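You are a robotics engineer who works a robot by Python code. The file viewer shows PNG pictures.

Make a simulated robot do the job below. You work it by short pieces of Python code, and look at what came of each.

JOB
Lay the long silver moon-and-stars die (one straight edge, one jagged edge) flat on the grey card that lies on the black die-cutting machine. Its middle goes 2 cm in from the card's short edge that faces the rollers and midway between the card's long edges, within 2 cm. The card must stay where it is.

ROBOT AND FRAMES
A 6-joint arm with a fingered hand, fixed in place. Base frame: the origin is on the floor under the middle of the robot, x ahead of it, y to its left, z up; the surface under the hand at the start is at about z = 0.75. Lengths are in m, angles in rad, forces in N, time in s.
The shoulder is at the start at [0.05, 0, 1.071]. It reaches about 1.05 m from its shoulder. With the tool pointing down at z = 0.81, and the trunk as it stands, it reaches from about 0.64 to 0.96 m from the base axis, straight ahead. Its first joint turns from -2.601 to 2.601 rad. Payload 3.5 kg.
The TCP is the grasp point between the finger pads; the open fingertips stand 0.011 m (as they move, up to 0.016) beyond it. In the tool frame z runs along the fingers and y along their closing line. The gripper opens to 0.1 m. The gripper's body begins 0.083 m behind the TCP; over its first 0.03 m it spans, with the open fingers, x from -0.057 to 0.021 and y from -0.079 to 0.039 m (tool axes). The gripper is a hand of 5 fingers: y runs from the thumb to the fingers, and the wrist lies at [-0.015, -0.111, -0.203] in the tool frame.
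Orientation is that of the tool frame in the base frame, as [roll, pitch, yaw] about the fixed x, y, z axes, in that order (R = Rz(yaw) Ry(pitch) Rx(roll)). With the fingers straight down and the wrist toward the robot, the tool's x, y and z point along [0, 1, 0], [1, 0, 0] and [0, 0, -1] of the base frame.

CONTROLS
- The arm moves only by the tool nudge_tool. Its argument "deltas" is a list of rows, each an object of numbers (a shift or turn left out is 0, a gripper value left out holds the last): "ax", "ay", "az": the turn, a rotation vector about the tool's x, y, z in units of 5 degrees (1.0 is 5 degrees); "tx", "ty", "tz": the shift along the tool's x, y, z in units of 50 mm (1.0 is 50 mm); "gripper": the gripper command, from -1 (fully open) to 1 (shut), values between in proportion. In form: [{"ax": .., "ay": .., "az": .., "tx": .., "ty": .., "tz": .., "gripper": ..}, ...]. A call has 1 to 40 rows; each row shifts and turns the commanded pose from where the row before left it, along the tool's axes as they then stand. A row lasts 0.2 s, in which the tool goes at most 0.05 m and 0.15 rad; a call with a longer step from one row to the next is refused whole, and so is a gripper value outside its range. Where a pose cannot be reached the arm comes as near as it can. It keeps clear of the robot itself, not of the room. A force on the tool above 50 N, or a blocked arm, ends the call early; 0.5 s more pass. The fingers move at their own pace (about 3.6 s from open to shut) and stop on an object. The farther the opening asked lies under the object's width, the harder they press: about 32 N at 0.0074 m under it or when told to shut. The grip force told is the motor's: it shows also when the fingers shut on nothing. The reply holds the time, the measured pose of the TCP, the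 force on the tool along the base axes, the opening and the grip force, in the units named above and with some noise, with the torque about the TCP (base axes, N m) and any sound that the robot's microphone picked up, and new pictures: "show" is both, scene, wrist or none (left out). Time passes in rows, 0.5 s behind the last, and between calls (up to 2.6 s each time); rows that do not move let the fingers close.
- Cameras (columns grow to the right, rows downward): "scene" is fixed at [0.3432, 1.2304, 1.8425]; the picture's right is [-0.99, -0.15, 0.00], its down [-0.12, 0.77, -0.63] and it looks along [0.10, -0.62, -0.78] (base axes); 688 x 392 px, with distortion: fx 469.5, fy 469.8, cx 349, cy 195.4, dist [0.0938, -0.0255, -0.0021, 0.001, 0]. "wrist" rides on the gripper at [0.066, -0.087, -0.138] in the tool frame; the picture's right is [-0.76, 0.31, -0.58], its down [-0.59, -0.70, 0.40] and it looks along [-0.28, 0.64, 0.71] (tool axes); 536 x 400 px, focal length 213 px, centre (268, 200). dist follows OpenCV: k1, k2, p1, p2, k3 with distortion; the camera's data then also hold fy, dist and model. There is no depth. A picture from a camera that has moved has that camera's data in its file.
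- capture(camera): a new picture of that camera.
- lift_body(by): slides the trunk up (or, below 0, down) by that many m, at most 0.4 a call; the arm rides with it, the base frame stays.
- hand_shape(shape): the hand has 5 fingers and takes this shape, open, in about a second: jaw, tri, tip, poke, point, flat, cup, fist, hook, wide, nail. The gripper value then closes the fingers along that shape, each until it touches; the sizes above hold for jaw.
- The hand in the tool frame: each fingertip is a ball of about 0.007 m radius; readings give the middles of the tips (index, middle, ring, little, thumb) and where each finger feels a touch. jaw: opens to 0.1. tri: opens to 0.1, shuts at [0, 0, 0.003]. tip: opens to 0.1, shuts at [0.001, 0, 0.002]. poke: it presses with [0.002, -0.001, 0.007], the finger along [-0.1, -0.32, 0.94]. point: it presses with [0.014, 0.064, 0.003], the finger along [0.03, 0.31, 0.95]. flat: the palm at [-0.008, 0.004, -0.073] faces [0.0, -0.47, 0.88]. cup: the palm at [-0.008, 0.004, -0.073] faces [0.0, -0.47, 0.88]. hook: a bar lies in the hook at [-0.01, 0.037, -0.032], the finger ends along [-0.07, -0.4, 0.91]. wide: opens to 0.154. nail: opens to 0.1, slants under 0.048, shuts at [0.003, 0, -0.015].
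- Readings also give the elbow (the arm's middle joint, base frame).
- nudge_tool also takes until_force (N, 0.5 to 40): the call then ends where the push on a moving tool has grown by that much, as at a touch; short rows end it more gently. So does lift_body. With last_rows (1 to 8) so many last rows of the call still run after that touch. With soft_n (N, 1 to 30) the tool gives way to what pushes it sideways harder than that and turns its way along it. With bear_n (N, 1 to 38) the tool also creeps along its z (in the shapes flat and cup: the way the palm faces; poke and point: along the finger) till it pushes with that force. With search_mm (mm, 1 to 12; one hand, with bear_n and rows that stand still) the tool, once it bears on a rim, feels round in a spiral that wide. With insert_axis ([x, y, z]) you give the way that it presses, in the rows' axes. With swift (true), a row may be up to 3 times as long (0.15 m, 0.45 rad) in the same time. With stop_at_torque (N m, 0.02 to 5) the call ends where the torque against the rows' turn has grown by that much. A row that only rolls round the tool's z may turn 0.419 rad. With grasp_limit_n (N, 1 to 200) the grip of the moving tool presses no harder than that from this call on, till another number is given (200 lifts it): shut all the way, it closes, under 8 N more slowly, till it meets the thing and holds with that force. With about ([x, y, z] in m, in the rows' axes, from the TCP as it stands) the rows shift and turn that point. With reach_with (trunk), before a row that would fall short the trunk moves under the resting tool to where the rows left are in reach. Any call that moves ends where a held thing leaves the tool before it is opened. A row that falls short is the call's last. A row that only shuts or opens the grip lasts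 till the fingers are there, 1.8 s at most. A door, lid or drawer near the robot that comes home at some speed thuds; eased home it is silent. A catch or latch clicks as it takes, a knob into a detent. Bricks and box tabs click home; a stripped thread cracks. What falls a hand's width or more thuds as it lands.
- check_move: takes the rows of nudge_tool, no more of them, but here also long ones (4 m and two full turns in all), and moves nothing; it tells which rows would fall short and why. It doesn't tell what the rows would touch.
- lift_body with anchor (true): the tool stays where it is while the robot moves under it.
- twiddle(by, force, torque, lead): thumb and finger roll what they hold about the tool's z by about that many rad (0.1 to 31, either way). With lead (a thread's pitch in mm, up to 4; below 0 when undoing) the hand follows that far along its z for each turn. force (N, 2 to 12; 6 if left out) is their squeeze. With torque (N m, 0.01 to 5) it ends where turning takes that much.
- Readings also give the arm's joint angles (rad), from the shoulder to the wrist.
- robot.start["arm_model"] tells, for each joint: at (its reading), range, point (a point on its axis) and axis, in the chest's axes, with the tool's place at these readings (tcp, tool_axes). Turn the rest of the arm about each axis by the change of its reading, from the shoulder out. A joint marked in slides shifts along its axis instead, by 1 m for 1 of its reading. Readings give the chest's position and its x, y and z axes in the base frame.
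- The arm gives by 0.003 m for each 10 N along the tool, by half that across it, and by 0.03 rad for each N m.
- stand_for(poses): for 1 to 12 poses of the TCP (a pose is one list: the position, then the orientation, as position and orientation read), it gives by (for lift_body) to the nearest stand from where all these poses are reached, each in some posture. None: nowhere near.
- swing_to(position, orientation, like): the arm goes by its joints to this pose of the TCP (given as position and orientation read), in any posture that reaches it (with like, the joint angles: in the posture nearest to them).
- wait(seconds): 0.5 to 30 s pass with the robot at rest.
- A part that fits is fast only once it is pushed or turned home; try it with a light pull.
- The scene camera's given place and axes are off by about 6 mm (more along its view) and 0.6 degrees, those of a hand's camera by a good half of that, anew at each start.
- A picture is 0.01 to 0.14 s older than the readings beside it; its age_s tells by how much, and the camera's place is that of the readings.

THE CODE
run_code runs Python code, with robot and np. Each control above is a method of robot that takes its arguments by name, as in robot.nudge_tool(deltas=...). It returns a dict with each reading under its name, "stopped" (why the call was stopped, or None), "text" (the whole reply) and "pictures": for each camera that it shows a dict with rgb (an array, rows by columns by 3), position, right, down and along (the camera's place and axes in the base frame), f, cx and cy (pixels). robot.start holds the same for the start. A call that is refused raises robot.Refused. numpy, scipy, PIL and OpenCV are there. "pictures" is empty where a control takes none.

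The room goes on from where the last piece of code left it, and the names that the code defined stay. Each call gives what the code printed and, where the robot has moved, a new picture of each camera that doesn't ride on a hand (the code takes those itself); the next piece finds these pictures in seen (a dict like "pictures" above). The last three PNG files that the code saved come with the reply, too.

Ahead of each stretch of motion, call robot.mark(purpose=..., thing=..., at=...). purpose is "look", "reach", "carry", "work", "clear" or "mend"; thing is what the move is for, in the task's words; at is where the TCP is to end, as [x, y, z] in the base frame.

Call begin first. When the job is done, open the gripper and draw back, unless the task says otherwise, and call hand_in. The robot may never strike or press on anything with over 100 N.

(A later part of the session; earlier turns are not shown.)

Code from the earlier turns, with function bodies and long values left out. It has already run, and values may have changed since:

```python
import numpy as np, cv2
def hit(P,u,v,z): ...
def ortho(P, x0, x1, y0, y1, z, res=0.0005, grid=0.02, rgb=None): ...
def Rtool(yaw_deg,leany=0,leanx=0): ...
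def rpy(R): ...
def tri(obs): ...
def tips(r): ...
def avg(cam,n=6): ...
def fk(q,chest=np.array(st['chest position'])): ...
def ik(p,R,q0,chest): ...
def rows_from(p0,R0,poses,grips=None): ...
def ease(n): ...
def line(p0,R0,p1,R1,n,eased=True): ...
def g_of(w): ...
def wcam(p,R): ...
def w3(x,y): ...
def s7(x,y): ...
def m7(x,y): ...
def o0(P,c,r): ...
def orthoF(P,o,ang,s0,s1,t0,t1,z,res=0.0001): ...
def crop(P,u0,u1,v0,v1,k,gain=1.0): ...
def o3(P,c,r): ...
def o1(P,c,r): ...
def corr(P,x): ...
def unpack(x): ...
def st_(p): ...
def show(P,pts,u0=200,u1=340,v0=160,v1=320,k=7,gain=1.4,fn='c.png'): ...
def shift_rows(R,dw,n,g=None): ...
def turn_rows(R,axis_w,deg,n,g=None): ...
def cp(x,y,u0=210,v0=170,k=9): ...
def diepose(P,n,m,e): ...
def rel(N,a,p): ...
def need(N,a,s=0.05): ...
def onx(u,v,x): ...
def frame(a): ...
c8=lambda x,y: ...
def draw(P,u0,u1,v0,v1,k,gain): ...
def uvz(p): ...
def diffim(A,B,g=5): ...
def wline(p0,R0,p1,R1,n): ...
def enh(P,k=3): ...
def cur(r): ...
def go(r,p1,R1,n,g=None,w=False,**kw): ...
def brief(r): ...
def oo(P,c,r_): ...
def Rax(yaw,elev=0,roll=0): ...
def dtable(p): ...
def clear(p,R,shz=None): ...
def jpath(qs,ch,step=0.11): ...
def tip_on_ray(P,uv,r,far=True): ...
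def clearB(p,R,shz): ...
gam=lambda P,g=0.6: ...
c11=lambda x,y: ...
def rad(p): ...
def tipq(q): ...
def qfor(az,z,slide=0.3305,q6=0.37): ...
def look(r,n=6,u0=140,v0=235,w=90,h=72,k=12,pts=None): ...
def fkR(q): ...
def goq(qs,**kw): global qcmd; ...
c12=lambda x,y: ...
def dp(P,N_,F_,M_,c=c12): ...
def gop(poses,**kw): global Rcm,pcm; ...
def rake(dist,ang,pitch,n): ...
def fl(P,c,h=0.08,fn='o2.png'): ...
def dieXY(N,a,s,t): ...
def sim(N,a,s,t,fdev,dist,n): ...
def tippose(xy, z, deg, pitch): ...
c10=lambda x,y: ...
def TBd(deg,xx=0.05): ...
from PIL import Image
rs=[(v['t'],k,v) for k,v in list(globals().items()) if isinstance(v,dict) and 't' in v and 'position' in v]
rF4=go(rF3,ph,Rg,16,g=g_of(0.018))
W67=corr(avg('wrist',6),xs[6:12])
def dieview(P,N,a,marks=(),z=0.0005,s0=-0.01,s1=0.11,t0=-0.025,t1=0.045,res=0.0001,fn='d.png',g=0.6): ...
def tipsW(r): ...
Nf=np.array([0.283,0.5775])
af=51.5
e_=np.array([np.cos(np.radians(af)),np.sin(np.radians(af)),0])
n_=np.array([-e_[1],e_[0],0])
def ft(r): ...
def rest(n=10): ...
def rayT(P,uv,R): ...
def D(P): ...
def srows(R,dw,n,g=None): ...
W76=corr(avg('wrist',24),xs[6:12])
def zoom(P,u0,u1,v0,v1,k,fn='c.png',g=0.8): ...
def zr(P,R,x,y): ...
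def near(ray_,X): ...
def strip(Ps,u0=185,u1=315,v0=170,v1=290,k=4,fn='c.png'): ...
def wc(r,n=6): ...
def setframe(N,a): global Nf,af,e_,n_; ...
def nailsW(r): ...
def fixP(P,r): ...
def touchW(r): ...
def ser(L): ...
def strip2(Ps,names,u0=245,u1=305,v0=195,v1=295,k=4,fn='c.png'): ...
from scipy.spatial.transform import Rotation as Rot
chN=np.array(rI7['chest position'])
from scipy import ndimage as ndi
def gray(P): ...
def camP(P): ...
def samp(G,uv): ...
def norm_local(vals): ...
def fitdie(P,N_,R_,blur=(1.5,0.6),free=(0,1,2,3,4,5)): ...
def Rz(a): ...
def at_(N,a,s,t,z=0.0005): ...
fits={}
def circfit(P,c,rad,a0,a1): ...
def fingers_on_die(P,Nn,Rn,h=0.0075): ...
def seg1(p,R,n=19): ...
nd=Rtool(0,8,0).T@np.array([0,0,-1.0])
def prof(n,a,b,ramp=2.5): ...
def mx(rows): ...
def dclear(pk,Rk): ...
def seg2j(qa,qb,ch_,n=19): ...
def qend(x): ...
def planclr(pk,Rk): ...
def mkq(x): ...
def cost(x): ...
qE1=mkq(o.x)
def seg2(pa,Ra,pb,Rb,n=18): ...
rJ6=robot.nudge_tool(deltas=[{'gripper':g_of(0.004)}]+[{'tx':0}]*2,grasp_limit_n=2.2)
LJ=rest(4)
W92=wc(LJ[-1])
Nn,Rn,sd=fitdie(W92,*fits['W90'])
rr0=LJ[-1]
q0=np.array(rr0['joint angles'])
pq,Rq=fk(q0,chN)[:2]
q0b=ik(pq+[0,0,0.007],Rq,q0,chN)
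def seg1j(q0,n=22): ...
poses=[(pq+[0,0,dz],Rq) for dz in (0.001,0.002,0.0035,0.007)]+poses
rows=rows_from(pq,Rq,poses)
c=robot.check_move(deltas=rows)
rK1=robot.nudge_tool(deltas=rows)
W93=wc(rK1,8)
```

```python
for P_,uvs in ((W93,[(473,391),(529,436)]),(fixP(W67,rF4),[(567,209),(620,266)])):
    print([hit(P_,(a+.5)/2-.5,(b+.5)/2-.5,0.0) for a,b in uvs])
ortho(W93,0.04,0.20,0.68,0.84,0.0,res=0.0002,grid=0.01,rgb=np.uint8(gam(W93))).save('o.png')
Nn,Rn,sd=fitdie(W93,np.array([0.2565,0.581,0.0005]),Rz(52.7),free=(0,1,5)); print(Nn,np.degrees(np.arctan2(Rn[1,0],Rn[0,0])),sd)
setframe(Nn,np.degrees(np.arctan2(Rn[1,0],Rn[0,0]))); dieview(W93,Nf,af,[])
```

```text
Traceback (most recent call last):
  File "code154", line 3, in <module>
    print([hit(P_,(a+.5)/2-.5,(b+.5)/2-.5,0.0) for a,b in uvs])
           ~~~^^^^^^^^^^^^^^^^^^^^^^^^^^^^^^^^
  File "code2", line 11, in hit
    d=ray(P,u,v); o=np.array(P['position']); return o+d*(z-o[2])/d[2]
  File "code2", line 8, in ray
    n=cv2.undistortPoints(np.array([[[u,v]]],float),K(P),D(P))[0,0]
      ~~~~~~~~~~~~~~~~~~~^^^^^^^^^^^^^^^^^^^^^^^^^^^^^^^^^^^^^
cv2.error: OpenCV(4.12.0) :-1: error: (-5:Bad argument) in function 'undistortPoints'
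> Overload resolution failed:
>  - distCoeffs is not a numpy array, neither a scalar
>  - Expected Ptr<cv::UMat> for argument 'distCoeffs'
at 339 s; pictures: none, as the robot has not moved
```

```python
def D(P):
    d_=P.get('dist'); return np.zeros(5) if d_ is None else np.array(d_,float)
for P_,uvs in ((W93,[(473,391),(529,436)]),(fixP(W67,rF4),[(567,209),(620,266)])):
    print([hit(P_,(a+.5)/2-.5,(b+.5)/2-.5,0.0) for a,b in uvs])
ortho(W93,0.04,0.20,0.68,0.84,0.0,res=0.0002,grid=0.01,rgb=np.uint8(gam(W93))).save('o.png')
Nn,Rn,sd=fitdie(W93,np.array([0.2565,0.581,0.0005]),Rz(52.7),free=(0,1,5)); print(Nn,np.degrees(np.arctan2(Rn[1,0],Rn[0,0])),sd)
setframe(Nn,np.degrees(np.arctan2(Rn[1,0],Rn[0,0]))); dieview(W93,Nf,af,[])
```

```text
[array([0.0958, 0.7372, 0.    ]), array([0.1378, 0.783 , 0.    ])]
[array([ 0.0934,  0.7369, -0.    ]), array([0.1373, 0.7801, 0.    ])]
[0.2567 0.5808 0.0005] 52.65003164668483 0.185144417633089
at 339 s; pictures: o.png, d.png
```

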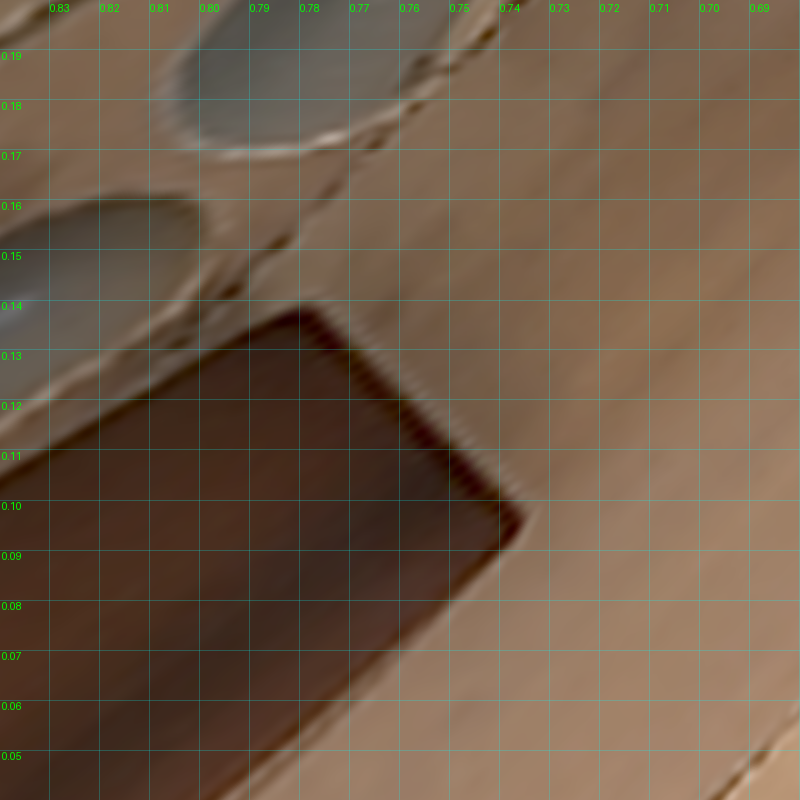

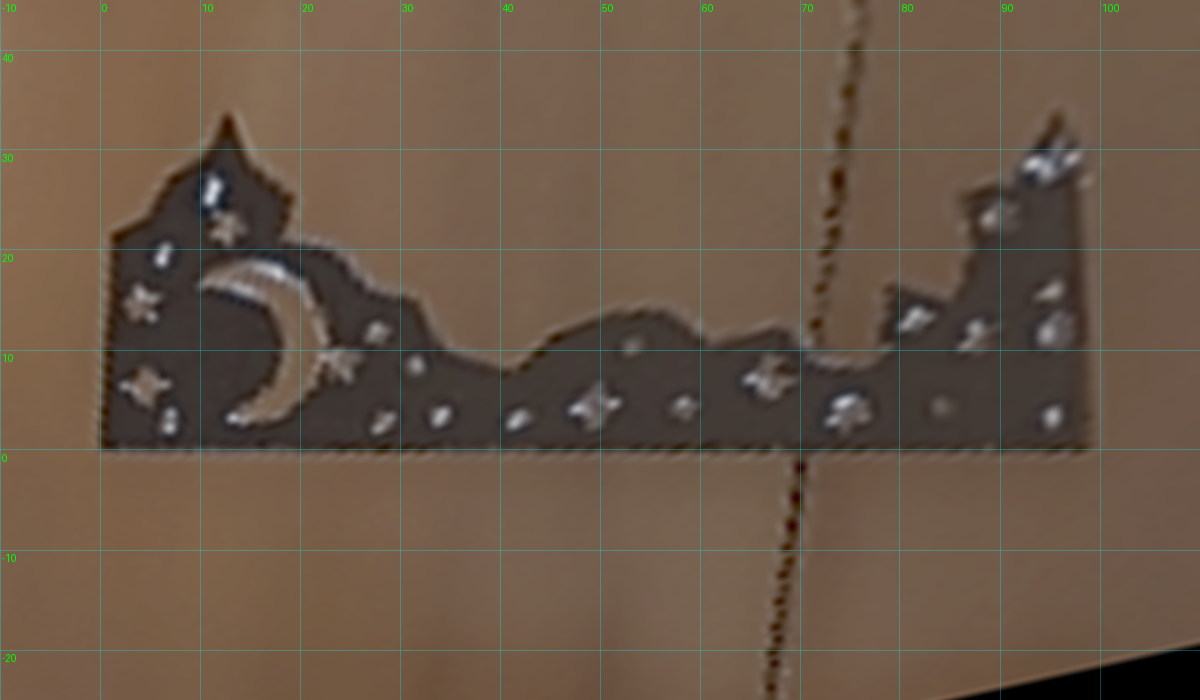

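```python
CP=np.array([0.0003,0.0015,-0.0075])   # middle between the nails' gripping corners, tool frame
fa=np.array([0.7071,0.7071,0]); fn_=np.array([0.7071,-0.7071,0]); leg0=np.array([0.096,0.7355,0])
aL=-41.4; eL=Rz(aL)[:,0]; nL=Rz(aL)[:,1]
pinL=leg0+0.016*fa+0.057*eL+0.0068*nL
RL0=Rtool(aL+85,0,-2.7)
for al in (0,15,25,30):
    Ra_=Rot.from_rotvec(nL*np.radians(al)).as_matrix()@RL0
    pa_=pinL-0.057*(1-np.cos(np.radians(al)))*eL+[0,0,0.042*np.sin(np.radians(al))]-Ra_@CP
    print(al,Ra_[2],pa_,ik(pa_,Ra_,np.array([-1.45,1.1,0,0.2,-0.5,-0.9,0.8]),chN),clear(pa_,Ra_,chN[2]),robot.stand_for(poses=[list(map(float,pa_))+list(map(float,rpy(Ra_)))])['text'])
Rg=Rtool(af+85.5,0,-2.7)
pt=np.r_[Nf,0]+0.0575*e_+0.0068*n_+[0,0,0.0035]-Rg@CP
robot.mark(purpose='mend',thing='moon-and-stars die',at=[float(x) for x in pt-[0,0,0.0035]])
rL1=go(rK1,pt,Rg,9,g=g_of(0.011),grasp_limit_n=1.5); ser([rL1]); print(rL1['position'],rL1['orientation'])
W94=wc(rL1); dieview(W94,Nf,af,nailsW(rL1))
def state(P,h=0.0075,init=None,free=(0,1,2,5)):
    Nn,Rn,sd=fitdie(P,*(init or (np.r_[Nf,0.0005],Rz(af))),blur=(2.5,1.5,0.6),free=free)
    (ui,xi),(ut,xt)=fingers_on_die(P,Nn,Rn,h)
    print('N',Nn,'yaw %.1f lobe-up %.1f far-up %.1f sd %.2f'%(np.degrees(np.arctan2(Rn[1,0],Rn[0,0])),np.degrees(np.arcsin(Rn[2,1])),np.degrees(np.arcsin(Rn[2,0])),sd),'index',ui,xi,'thumb',ut,xt)
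    return Nn,Rn
st=state(W94,0.011)
```

```text
0 [ 0.      0.0471 -0.9989] [ 0.1539  0.7132 -0.0076] [-1.5246  1.1015 -0.      0.2146 -0.7447 -0.7087  1.2461] 0.023289000708090132 by: 0.0
15 [ 0.2578  0.023  -0.9659] [0.151  0.7158 0.0035] [-1.4625  1.0866 -0.      0.188  -0.5649 -0.4805  1.2204] 0.038246272009030344 by: 0.0
25 [ 0.421   0.0059 -0.907 ] [0.1475 0.7189 0.0108] [-1.4235  1.0687  0.      0.1769 -0.3626 -0.3311  1.1194] 0.03314425586448812 by: 0.0
30 [ 0.4981 -0.0027 -0.8671] [0.1454 0.7208 0.0144] [-1.4056  1.0574 -0.      0.1735 -0.1975 -0.261   1.0051] 0.030025971824345448 by: None
341.7 [  2.8  13.5 -14.5] [  3.  -13.4 -15.6]  ff 0.0 w 0.0108 Fz 0.0 
[0.2881, 0.6296, -0.0033] [3.095, -0.002, -2.302]
mark s 59.7 t 15.4 z 4.2
mark s 57.5 t -3.5 z 3.9
N [ 0.2571  0.5809 -0.0008] yaw 52.7 lobe-up 0.0 far-up 0.0 sd 0.17 index [283.9 228.6] [57.9026  9.9008] thumb [274.5 246.2] [53.1036 -8.5082]
at 342 s; pictures: scene, d.png
```

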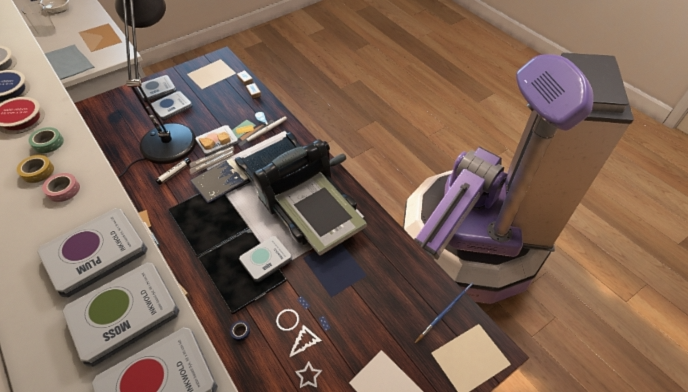

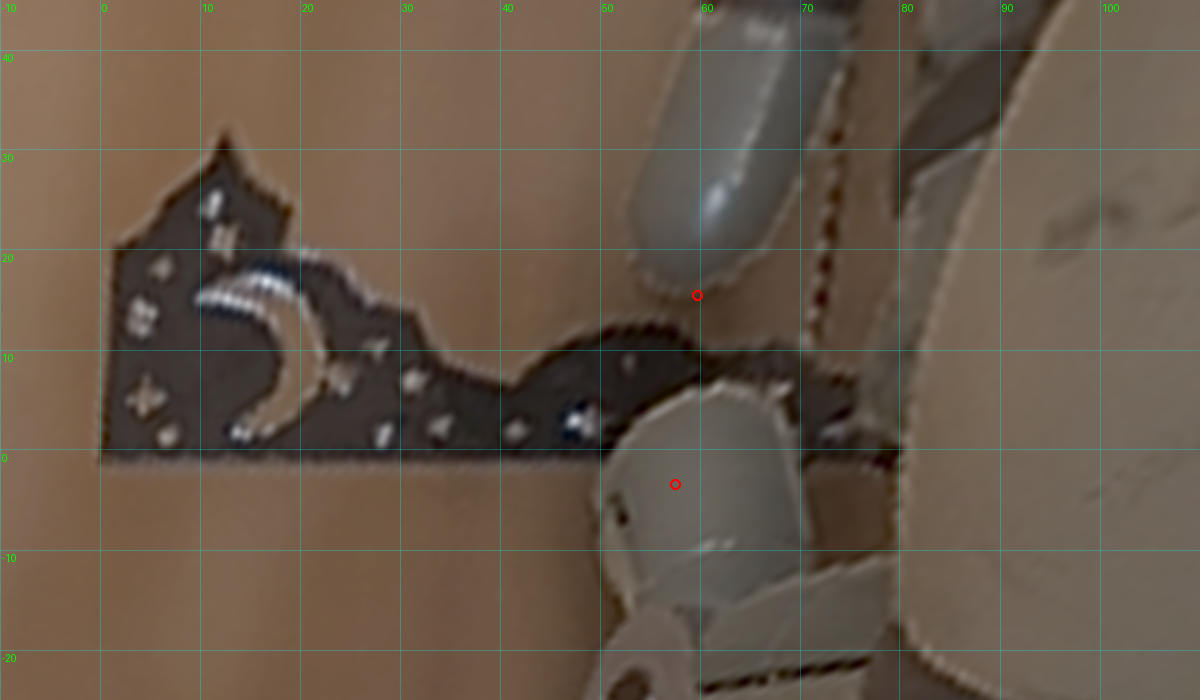

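```python
def circfit(P,c,rad,a0,a1):
    im=np.float32(P['rgb']); th=np.radians(np.linspace(a0,a1,40))
    L=ndi.gaussian_filter(np.log(im[...,2]+10),0.5); Cc=ndi.gaussian_filter(np.log(im[...,2]+10)-np.log(im[...,0]+10),0.5)
    def sc(cx,cy):
        pi=np.c_[cx+(rad-0.8)*np.cos(th),cy+(rad-0.8)*np.sin(th)]; po=np.c_[cx+(rad+0.8)*np.cos(th),cy+(rad+0.8)*np.sin(th)]
        return np.tanh(np.maximum((samp(L,pi)-samp(L,po))*3,(samp(Cc,pi)-samp(Cc,po))*5)).mean()
    g=np.arange(-3.5,3.51,0.5); S_=np.array([[sc(c[0]+dx,c[1]+dy) for dx in g] for dy in g]); j,i=np.unravel_index(S_.argmax(),S_.shape); c=(c[0]+g[i],c[1]+g[j])
    g=np.arange(-0.6,0.61,0.1); S_=np.array([[sc(c[0]+dx,c[1]+dy) for dx in g] for dy in g]); j,i=np.unravel_index(S_.argmax(),S_.shape)
    return np.array([c[0]+g[i],c[1]+g[j]])
print('ref',fingers_on_die(W92,*fits['W92']),fingers_on_die(W76,*fits['W76']))
p,R=cur(rL1)
rL2=robot.nudge_tool(deltas=srows(R,0.0008*n_+[0,0,-0.002],2)+srows(R,[0,0,-0.006],10),until_force=3); ser([rL2])
rL3=robot.nudge_tool(deltas=[{'tx':0}]*4,bear_n=7)
LL=rest(3); ser([rL3]+LL)
W95=wc(LL[-1]); dieview(W95,Nf,af,nailsW(LL[-1])); st=state(W95)
```

```text
ref [(array([281.2, 222.4]), array([52.1355, 14.5704])), (array([274.8, 243.3]), array([51.0037, -4.7704]))] [(array([280.1, 222.5]), array([55.782 , 14.1778])), (array([274.9, 243.3]), array([55.0807, -4.9716]))]
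343.7 [  2.8  13.5 -14.5] [  3.  -13.4 -15.6]  4:[-2.5  0.3  8.5] ff 0.1 w 0.0111 Fz 0.8 stopped in row 7: the force on the tool changed by as much as was asked; the commanded pose now lies on the row's line, as far along as the tool got
F tool [-0.6603 -0.6201 -7.452 ] T tool [ 0.0739 -0.0124 -0.0006] sd T [0.0141 0.0262 0.0141]
tips tool mm [[  3.1333  12.8667 -15.1333]
 [  2.2    -13.1    -15.4   ]]
tips world [[0.2749 0.636  0.0082]
 [0.2949 0.6194 0.0073]] w 0.0106 ff 0.03333333333333333
touch 0 3 rel [ 4.1    -1.6333  9.2333] sd [0.5437 0.33   0.216 ]
touch 4 3 rel [-3.8333 -1.8     6.9667] sd [0.2625 0.3559 0.1247]
344.9 [  3.2  12.8 -15.4] [  1.7 -13.3 -15. ]  0:[ 4.6 -1.5  8.9] 4:[-2.1 -1.8  6.8] ff 0.1 w 0.0113 Fz 5.47 
345.4 [  3.2  12.8 -15.4] [  2.2 -13.1 -15.4]  0:[ 3.7 -2.   9.8] 4:[-3.7 -1.3  7.1] ff 0.0 w 0.0102 Fz 7.83 
346.0 [  3.2  12.8 -15.4] [  2.2 -13.1 -15.4]  0:[ 3.6 -1.5  9.4] 4:[-4.2 -2.   7. ] ff 0.1 w 0.0111 Fz 7.3 
346.5 [  3.   13.  -14.6] [  2.2 -13.1 -15.4]  0:[ 5.  -1.4  8.5] 4:[-3.6 -2.1  6.8] ff 0.0 w 0.0105 Fz 7.12 
mark s 58.6 t 16.9 z 0.1
mark s 57.5 t -1.2 z -0.4
N [ 0.2573  0.5804 -0.0003] yaw 52.8 lobe-up 0.0 far-up 0.0 sd 0.17 index [281.7 220.7] [54.1756 16.9651] thumb [273.6 246.3] [52.3016 -7.5043]
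at 346 s; pictures: scene, d.png
```

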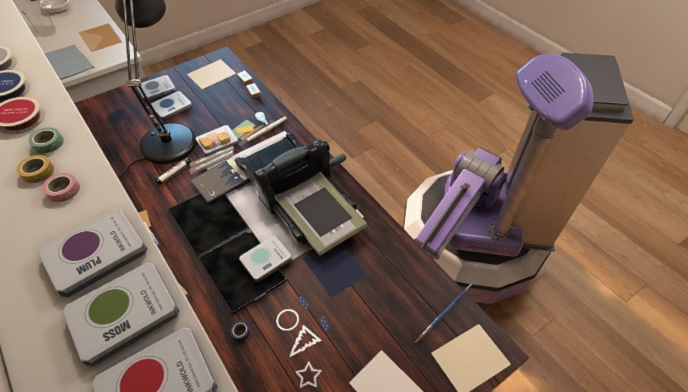

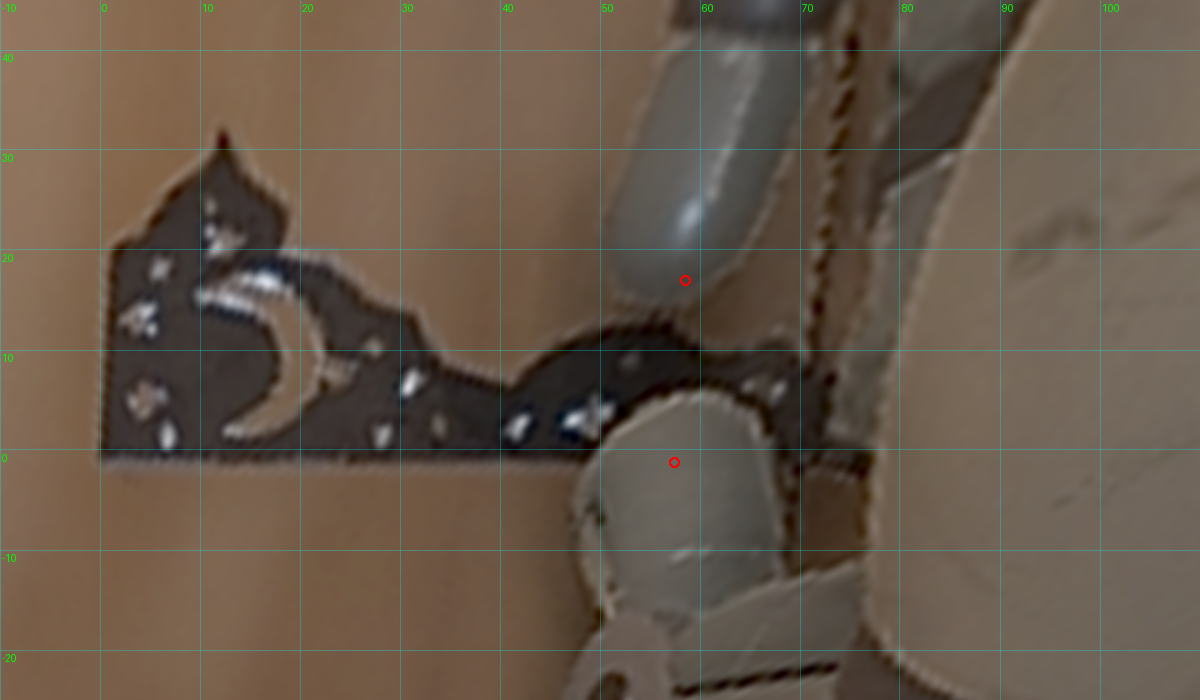

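```python
rL4=robot.nudge_tool(deltas=[{'gripper':g_of(0.0076)}]+[{'tx':0}]*4,bear_n=8,grasp_limit_n=1.5); ser([rL4])
W96=wc(rL4,4); st=state(W96)
rL5=robot.nudge_tool(deltas=[{'gripper':g_of(0.004)}]+[{'tx':0}]*3,bear_n=8,grasp_limit_n=3)
LL=rest(3); ser([rL5]+LL)
W97=wc(LL[-1]); dieview(W97,Nf,af,nailsW(LL[-1])); st=state(W97,free=range(6))
```

```text
347.8 [  3.6  12.5 -15.7] [  2.7 -11.8 -15.6]  0:[ 4.  -2.6  7.6] 4:[-3.5 -1.6  7.2] ff 1.1 w 0.0098 Fz 6.68 
N [ 0.2566  0.5814 -0.    ] yaw 52.6 lobe-up 0.0 far-up 0.0 sd 0.17 index [281.7 221.2] [53.03   15.1337] thumb [275.8 244.3] [52.5044 -6.2363]
F tool [-0.0152  1.4414 -7.1206] T tool [-0.002   0.0378 -0.0016] sd T [0.0205 0.0047 0.0125]
tips tool mm [[  3.1  10.2 -17.1]
 [  2.3  -8.8 -17.4]]
tips world [[0.276  0.6355 0.0086]
 [0.2906 0.6234 0.008 ]] w 0.0063 ff 2.9666666666666663
touch 0 3 rel [ 3.8667 -2.1333  8.1   ] sd [0.2867 0.5312 0.2449]
touch 4 3 rel [-3.2     1.3667  7.4333] sd [0.2944 0.4714 0.4497]
348.9 [  3.1  10.2 -17.1] [  2.3  -8.8 -17.4]  0:[ 3.2 -1.5  8.2] 4:[-3.2  2.2  8. ] ff 2.9 w 0.0064 Fz 6.63 
349.4 [  3.1  10.2 -17.1] [  2.3  -8.8 -17.4]  0:[ 4.2 -1.5  7.8] 4:[-3.1  1.7  6.9] ff 3.0 w 0.0063 Fz 7.14 
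349.9 [  3.1  10.2 -17.1] [  2.3  -8.8 -17.4]  0:[ 3.5 -2.1  8.1] 4:[-2.9  1.7  8. ] ff 3.1 w 0.0063 Fz 7.2 
350.4 [  3.1  10.2 -17.1] [  2.3  -8.8 -17.4]  0:[ 3.9 -2.8  8.4] 4:[-3.6  0.7  7.4] ff 2.8 w 0.0063 Fz 7.2 
mark s 58.8 t 15.7 z 1.0
mark s 58.2 t 4.6 z 0.2
N [0.2569 0.5805 0.0003] yaw 53.0 lobe-up -0.1 far-up -0.7 sd 0.16 index [280.8 221.8] [52.1407 15.1769] thumb [276.9 240.9] [52.411  -2.0529]
at 350 s; pictures: scene, d.png
```

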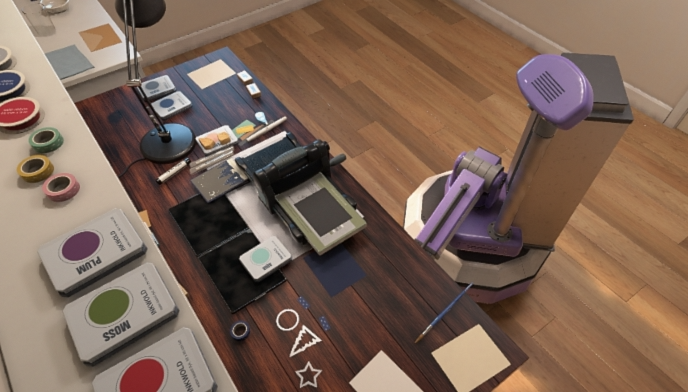

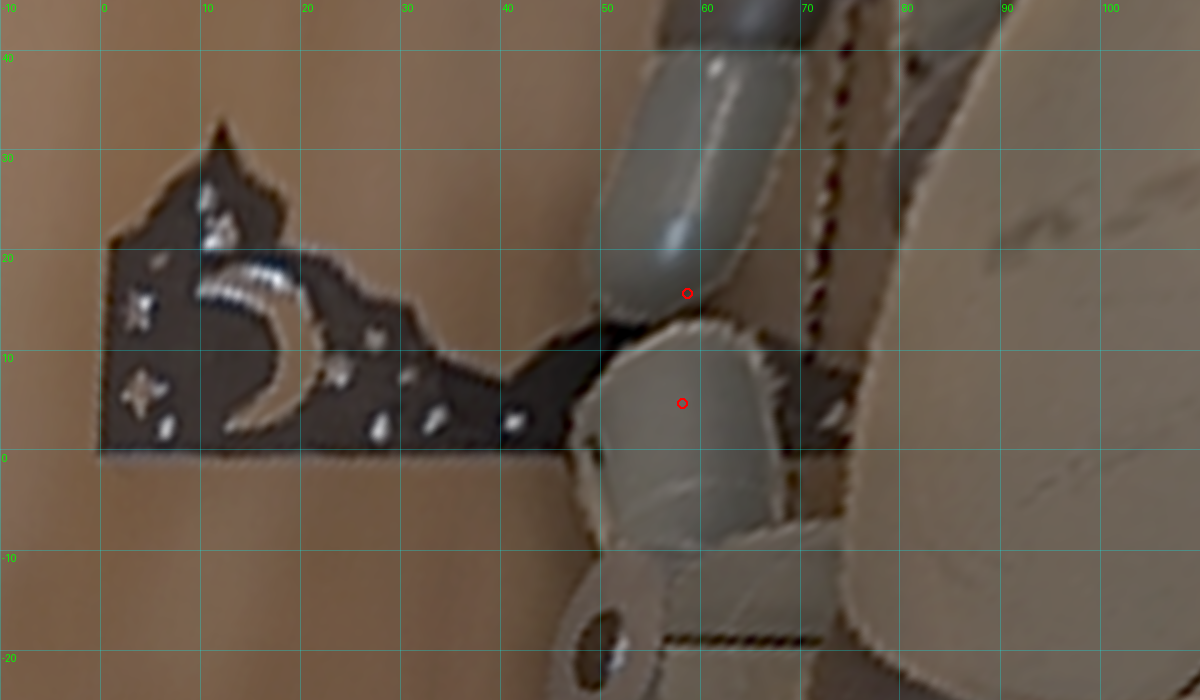

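```python
p,R=cur(LL[-1])
rows=srows(R,[0,0,0.004],2)+srows(R,0.003*e_+0.0005*n_,4,g_of(0.0078))
rL6=robot.nudge_tool(deltas=rows,grasp_limit_n=5); ser([rL6]); print(rL6['position'],p)
W98=wc(rL6,4); st=state(W98,0.0095); print('cam h',(camP(W98)[1]-st[0])[2], (camP(W95)[1][2]+0.0003))
dieview(W98,Nf,af,nailsW(rL6))
```

```text
352.2 [  3.9  12.6 -15. ] [  3.5 -12.7 -14.5]  0:[ 2.5 -1.2  9.1] 4:[-3.   2.3  7.5] ff 0.0 w 0.0096 Fz 3.8 
[0.2867, 0.6317, -0.0065] [ 0.285   0.6315 -0.009 ]
N [0.2582 0.5785 0.0001] yaw 52.9 lobe-up 0.0 far-up 0.0 sd 0.17 index [281.3 221.3] [54.2472 17.2366] thumb [273.5 245.1] [52.2062 -5.2757]
cam h 0.12520343810757728 0.12528478178491484
mark s 59.4 t 17.0 z 1.5
mark s 57.9 t -0.3 z -0.3
at 352 s; pictures: scene, d.png
```

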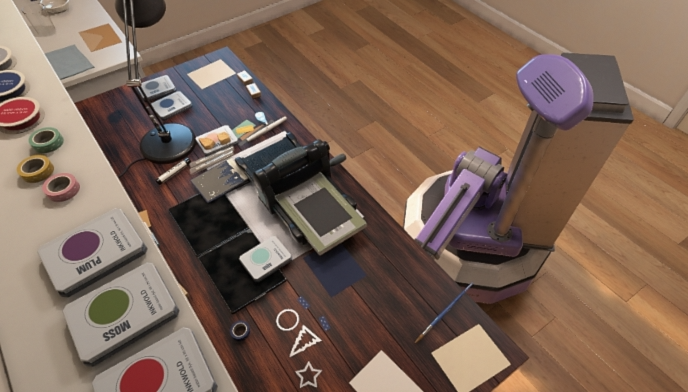

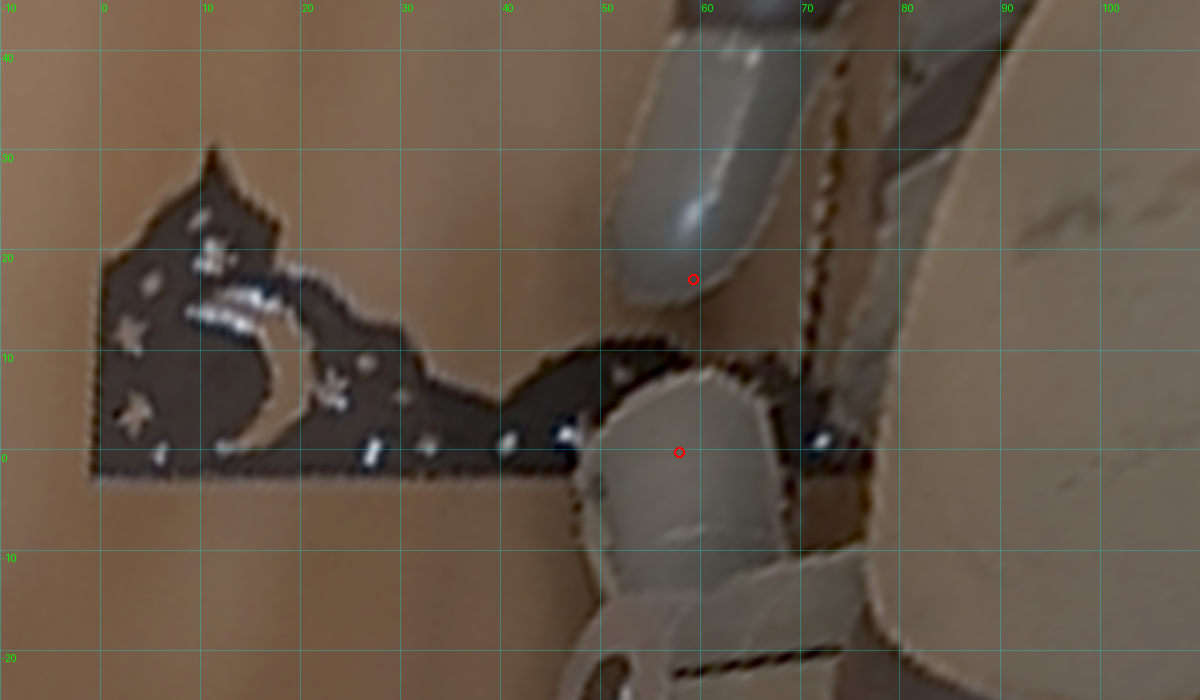

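```python
p,R=cur(rL6)
rows=srows(R,[0,0,0.0035],2)+srows(R,0.002*e_-0.0019*n_,2)
rL7=robot.nudge_tool(deltas=rows); ser([rL7]); print(rL7['position'],rL7['orientation'])
W99=wc(rL7,4); st=state(W99,0.0075); hh=(camP(W99)[1]-st[0])[2]-0.1253; print('height',hh); st=state(W99,0.0075+hh,init=st)
dieview(W99,Nf,af,nailsW(rL7))
```

```text
353.3 [  4.7  11.  -15.2] [  2.6 -12.6 -15.1]  ff 0.1 w 0.0078 Fz 0.2 
[0.2902, 0.634, -0.0063] [3.096, -0.001, -2.3]
N [0.2571 0.5793 0.0001] yaw 53.0 lobe-up 0.0 far-up 0.0 sd 0.18 index [281.  222.1] [59.2811 16.8595] thumb [273.8 245.4] [57.584  -5.5578]
height 0.001732022915255399
N [0.2571 0.5793 0.0001] yaw 53.0 lobe-up 0.0 far-up 0.0 sd 0.18 index [281.  222.1] [58.1913 15.415 ] thumb [273.8 245.4] [56.5187 -6.6776]
mark s 62.4 t 14.1 z 1.8
mark s 62.8 t -1.7 z 0.5
at 353 s; pictures: scene, d.png
```

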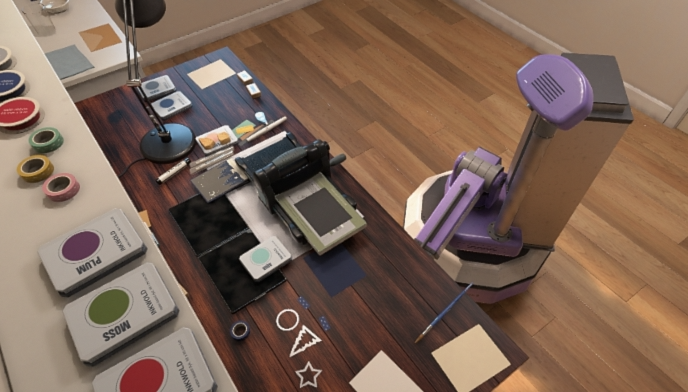

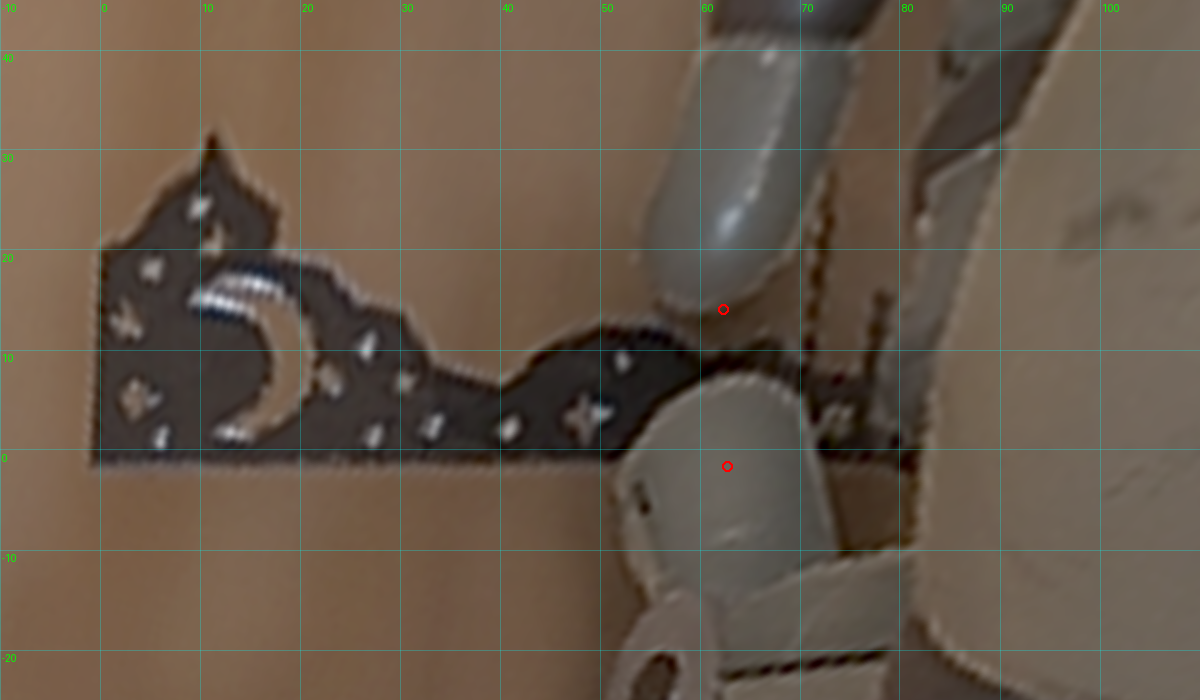

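```python
p,R=cur(rL7)
rL8=robot.nudge_tool(deltas=srows(R,-0.001*e_+0.0007*n_+[0,0,-0.0005],1)+srows(R,[0,0,-0.004],7),until_force=3); ser([rL8])
rL9=robot.nudge_tool(deltas=[{'tx':0}]*4,bear_n=8)
LL=rest(4); ser([rL9]+LL); print(LL[-1]['orientation'])
W100=wc(LL[-1]); st=state(W100,init=st)
```

```text
355.3 [  4.7  11.  -15.2] [  2.6 -12.6 -15.1]  4:[-0.9  0.2  7.5] ff 0.1 w 0.0082 Fz 0.2 stopped in row 7: the force on the tool changed by as much as was asked; the commanded pose now lies on the row's line, as far along as the tool got
F tool [  1.7694  -2.0377 -10.161 ] T tool [ 0.0838 -0.0119  0.007 ] sd T [0.0043 0.0071 0.0164]
tips tool mm [[  4.1    12.05  -15.05 ]
 [  2.625 -11.325 -15.375]]
tips world [[0.2783 0.6377 0.0074]
 [0.2966 0.6232 0.0067]] w 0.008125 ff 0.07500000000000001
touch 0 4 rel [ 2.675 -1.65   8.2  ] sd [0.1785 0.6083 0.4555]
touch 4 4 rel [-2.65  -0.775  7.275] sd [0.0829 0.5874 0.255 ]
356.6 [  4.7  11.  -15.2] [  1.6 -11.4 -16.1]  0:[ 2.2 -0.2  7.7] 4:[-2.  -1.6  8.1] ff 0.0 w 0.0077 Fz 7.62 
357.1 [  4.7  11.  -15.2] [  1.6 -11.4 -16.1]  0:[ 2.1 -1.3  8.4] 4:[-1.7 -0.3  8. ] ff 0.1 w 0.0078 Fz 9.74 
357.6 [  3.9  12.4 -15. ] [  1.7 -11.5 -15. ]  0:[ 3.1 -2.5  8.6] 4:[-1.7  0.1  7. ] ff 0.0 w 0.0079 Fz 10.38 
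358.2 [  3.9  12.4 -15. ] [  3.6 -11.2 -15.2]  0:[ 2.9 -1.3  8.4] 4:[-3.5 -1.2  7.4] ff 0.1 w 0.0085 Fz 9.89 
358.7 [  3.9  12.4 -15. ] [  3.6 -11.2 -15.2]  0:[ 2.6 -1.5  7.4] 4:[-3.7 -1.7  6.7] ff 0.1 w 0.0083 Fz 10.26 
[3.1, 0.0, -2.304]
N [ 0.2565  0.5796 -0.0009] yaw 53.6 lobe-up 0.0 far-up 0.0 sd 0.17 index [281.7 221.5] [57.3849 16.3046] thumb [274.4 244. ] [55.2174 -5.3028]
at 359 s; pictures: scene
```

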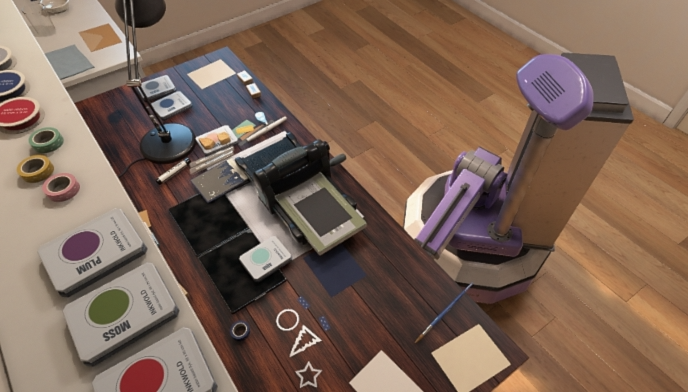

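```python
rM1=robot.nudge_tool(deltas=[{'gripper':g_of(0.004)}]+[{'tx':0}]*4,bear_n=10,grasp_limit_n=5)
LM=rest(3); ser([rM1]+LM)
W101=wc(LM[-1]); st=state(W101,init=st,free=range(6)); dieview(W101,Nf,af,nailsW(LM[-1]))
```

```text
F tool [-1.0337  2.4271 -9.9688] T tool [0.0242 0.0761 0.0169] sd T [0.0205 0.017  0.0125]
tips tool mm [[  3.3   7.3 -17.4]
 [  2.2  -5.5 -18.8]]
tips world [[0.2818 0.6363 0.0082]
 [0.2921 0.6285 0.009 ]] w 0.0030666666666666668 ff 0.7666666666666666
touch 0 3 rel [ 3.8667 -1.4667  7.6667] sd [0.5249 0.0471 0.0471]
touch 4 3 rel [-2.  -0.7  7.4] sd [0.0816 0.0816 0.5354]
360.4 [  5.1   8.  -17.5] [  3.4  -5.5 -18.3]  0:[ 2.8 -1.8  7.5] 4:[-3.3 -0.4  6.7] ff 0.9 w 0.0033 Fz 7.17 
360.9 [  3.3   7.3 -17.4] [  2.2  -5.5 -18.8]  0:[ 3.4 -1.5  7.6] 4:[-1.9 -0.6  8.1] ff 0.9 w 0.003 Fz 9.91 
361.4 [  3.3   7.3 -17.4] [  2.2  -5.5 -18.8]  0:[ 4.6 -1.5  7.7] 4:[-2.1 -0.7  7.3] ff 0.7 w 0.0031 Fz 10.22 
361.9 [  3.3   7.3 -17.4] [  2.2  -5.5 -18.8]  0:[ 3.6 -1.4  7.7] 4:[-2.  -0.8  6.8] ff 0.7 w 0.0031 Fz 10.08 
N [0.2593 0.5781 0.0021] yaw 54.2 lobe-up -1.0 far-up -0.6 sd 0.20 index [279.3 217.8] [53.58   19.3619] thumb [276.1 246. ] [55.499  -4.5821]
mark s 63.0 t 11.5 z 0.6
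mark s 63.2 t 6.6 z 1.3
at 362 s; pictures: scene, d.png
```

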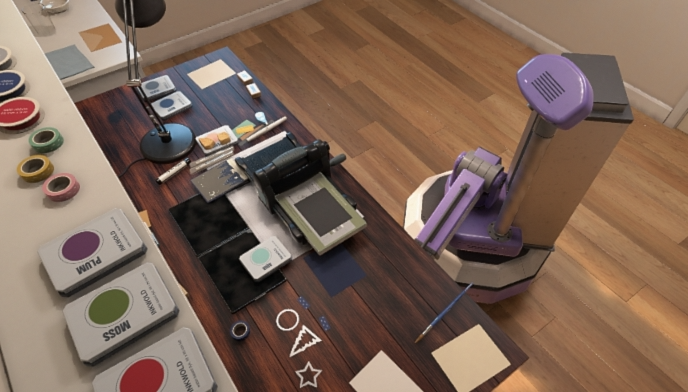

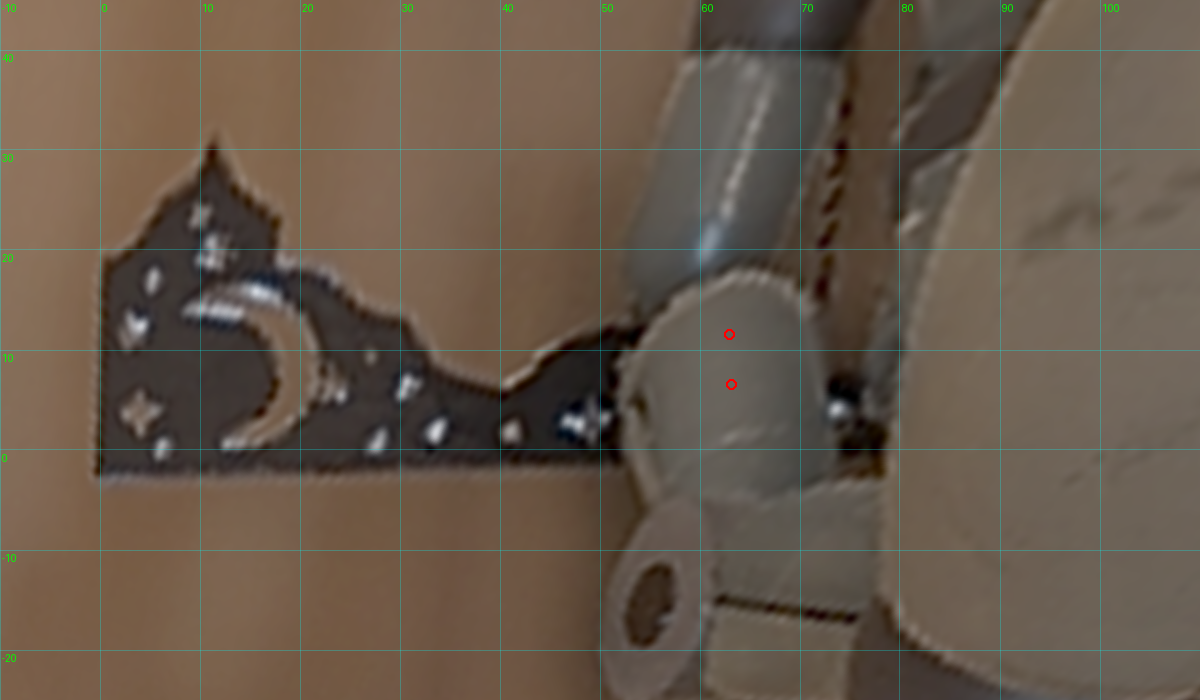

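```python
for t,k_,v_ in rs:
    if v_.get('shape')!='nail' and 'touch' in v_:
        p,R=cur(v_); T=np.array(v_['fingertips']); s=''
        for i in range(5):
            if v_['touch'][i] is not None:
                d_=(np.array(v_['touch'][i])-T[i])*1000; s+=' %d:'%i+str(np.round(d_,1))+'|%.1f'%np.linalg.norm(d_)
        if t<135: print(t,k_,v_['shape'],'down',np.round(-R[2],2),s,'h %.1f'%(((p+R@T[0])[2]-0.75)*1000),'F',v_.get('mean force',v_['ft_force']),T[0]*1000)
print([v_['fingertips'] for t,k_,v_ in rs if v_.get('shape')=='point'][:1])
```

```text
48.9 rO point down [ 0.   -0.01  1.  ]  0:[ 0.5 -0.8  7. ]|7.1 h 7.9 F [0.9, -0.1, 2.4] [14.1 63.3 -4.8]
76.9 rV point down [-0.   -0.01  1.  ]  0:[0.2 0.1 4.9]|4.9 h 5.1 F [1.1, 0.8, 5.2] [13.6 62.  -3.2]
78.4 rW point down [ 0.   -0.01  1.  ]  0:[-0.4 -0.9  3.7]|3.8 h 5.8 F [1.4, 0.4, 4.7] [14.4 61.3 -3.1]
88.3 rG tip down [-0.01 -0.    1.  ]  0:[ 0.  -4.9 -0.7]|4.9 4:[1.2 5.4 0.4]|5.5 h -0.7 F [-0.3, -0.05, -0.05] [ 1.6 11.3  3.3]
88.8 rG2 tip down [-0.01 -0.    1.  ]  0:[ 0.5 -4.8  0.1]|4.8 4:[1.7 4.  0.4]|4.4 h -0.3 F [0.27, 0.01, -0.02] [ 1.9 10.1  2.8]
119.7 rB2 tip down [-0.    0.01  1.  ]  0:[-0.5 -4.2  5.8]|7.2 4:[2.6 2.1 6.4]|7.2 h 12.5 F [0.45, -0.04, 1.77] [2.4 3.9 0.5]
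[[[0.0141, 0.0633, -0.0048], [-0.0092, -0.0178, -0.0411], [-0.0231, -0.0207, -0.0452], [-0.037, -0.0174, -0.0459], [0.0195, 0.0333, -0.0255]]]
at 362 s; pictures: none, as the robot has not moved
```

```python
p,R=cur(LM[-1])
setframe([0.2578,0.5790],54.1)
robot.mark(purpose='mend',thing='moon-and-stars die',at=[float(x) for x in np.r_[Nf,0.007]+0.052*e_+0.0068*n_])
rN1=robot.nudge_tool(deltas=srows(R,[0,0,0.006],1,g_of(0.012))+srows(R,[0,0,0.034],3)); ser([rN1])
rN2=robot.hand_shape(shape='poke'); print(rN2['fingertips'],rN2['position'])
W102=wc(rN2); Nn,Rn,sd=fitdie(W102,np.r_[Nf,0.0005],Rz(af),blur=(2.5,1.5,0.6),free=(0,1,5)); setframe(Nn,np.degrees(np.arctan2(Rn[1,0],Rn[0,0]))); print(Nf,af,sd)
dieview(W102,Nf,af,tipsW(rN2)); zoom(W102,230,330,185,300,8)
```

```text
363.1 [  3.9  13.4 -15.6] [  1.9 -13.8 -15.2]  ff 0.0 w 0.0122 Fz -0.6 
[[0.0017, 0.0046, 0.0012], [-0.0083, -0.0105, -0.0291], [-0.025, -0.0137, -0.0351], [-0.0366, -0.0124, -0.0408], [0.0126, 0.0026, -0.0357]] [0.2888, 0.633, 0.0272]
[0.2603 0.5785] 54.178589667268206 0.18080349846252725
mark s 59.6 t 13.6 z 26.2
mark s 48.4 t 11.0 z 63.0
at 365 s; pictures: scene, d.png, c.png
```

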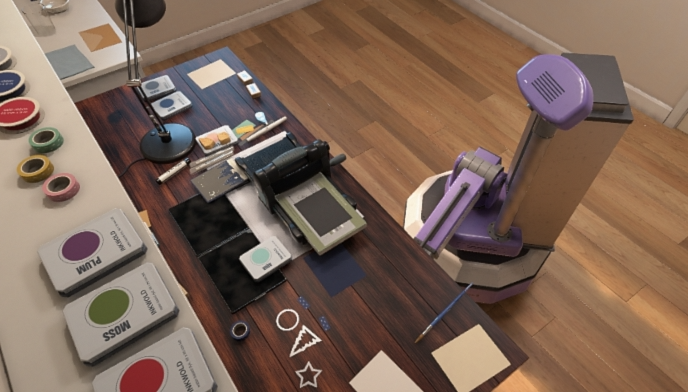

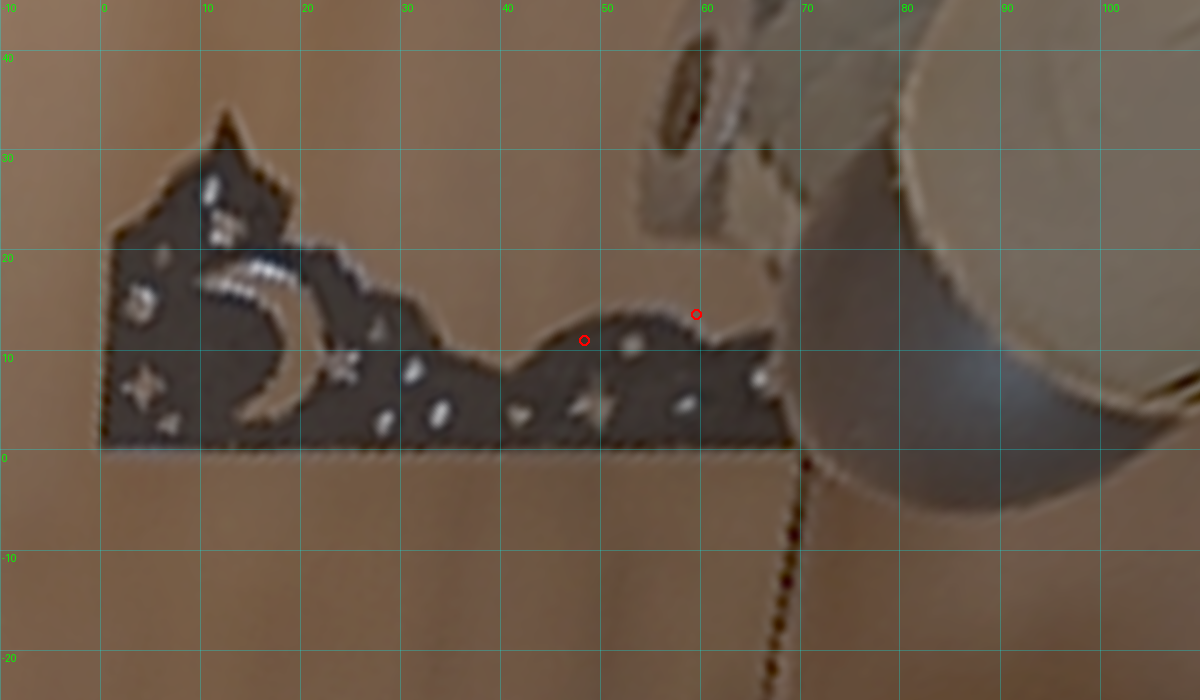

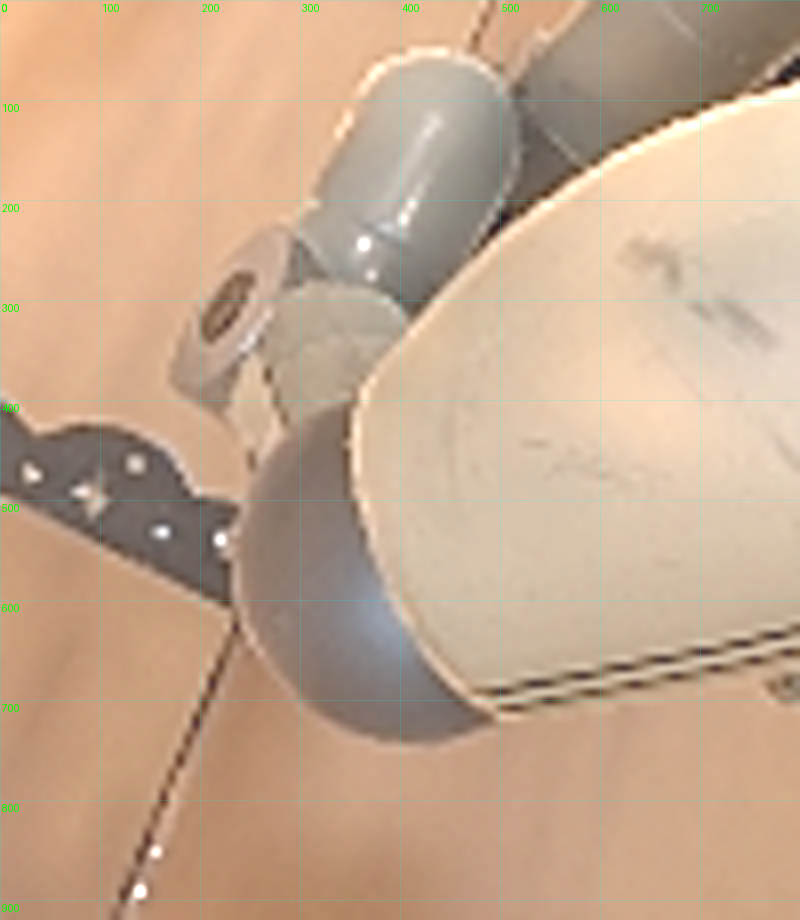

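```python
PK=np.array([0.0019,0.0042,0.0012])
p,R=cur(rN2); Rg=Rtool(139,0,0)
pt=np.r_[Nf,0.011]+0.052*e_+0.006*n_-Rg@PK
rows=rows_from(p,R,line(p,R,pt,Rg,4))+srows(Rg,[0,0,-0.009],9)
rN3=robot.nudge_tool(deltas=rows,until_force=3); ser([rN3])
rN4=robot.nudge_tool(deltas=[{'tx':0}]*3,bear_n=4,insert_axis=[0,0,1])
LN=rest(4); ser([rN4]+LN)
W103=wc(LN[-1]); dieview(W103,Nf,af,tipsW(LN[-1])[:1])
```

```text
367.2 [2.4 2.5 0.7] [  6.   -3.9 -39. ]  0:[3.5 2.7 7.3] ff 0.0 w 0.0001 Fz 0.7 stopped in row 10: the force on the tool changed by as much as was asked; the commanded pose now lies on the row's line, as far along as the tool got
F tool [ 0.4394  0.3474 -4.554 ] T tool [-0.0524  0.0161 -0.005 ] sd T [0.0179 0.0071 0.0087]
tips tool mm [[  2.2   1.1   0. ]
 [  6.   -3.9 -39. ]]
tips world [[0.2868 0.6231 0.0081]
 [0.2882 0.6169 0.0471]] w 0.0001 ff 0.05
touch 0 4 rel [2.75  3.925 8.15 ] sd [0.2598 0.2586 0.1658]
367.9 [2.2 1.1 0. ] [  6.   -3.9 -39. ]  0:[3.8 4.  7.5] ff 0.0 w 0.0001 Fz 3.36 
368.4 [2.2 1.1 0. ] [  6.   -3.9 -39. ]  0:[2.5 4.  8. ] ff 0.1 w 0.0001 Fz 4.56 
369.0 [2.2 1.1 0. ] [  6.   -3.9 -39. ]  0:[2.9 4.  8.2] ff 0.1 w 0.0001 Fz 4.23 
369.5 [2.2 1.1 0. ] [  6.   -3.9 -39. ]  0:[3.1 3.5 8. ] ff 0.0 w 0.0001 Fz 4.9 
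370.0 [2.2 1.1 0. ] [  6.   -3.9 -39. ]  0:[2.5 4.2 8.4] ff 0.0 w 0.0001 Fz 4.53 
mark s 51.7 t 4.5 z 8.2
at 370 s; pictures: scene, d.png
```

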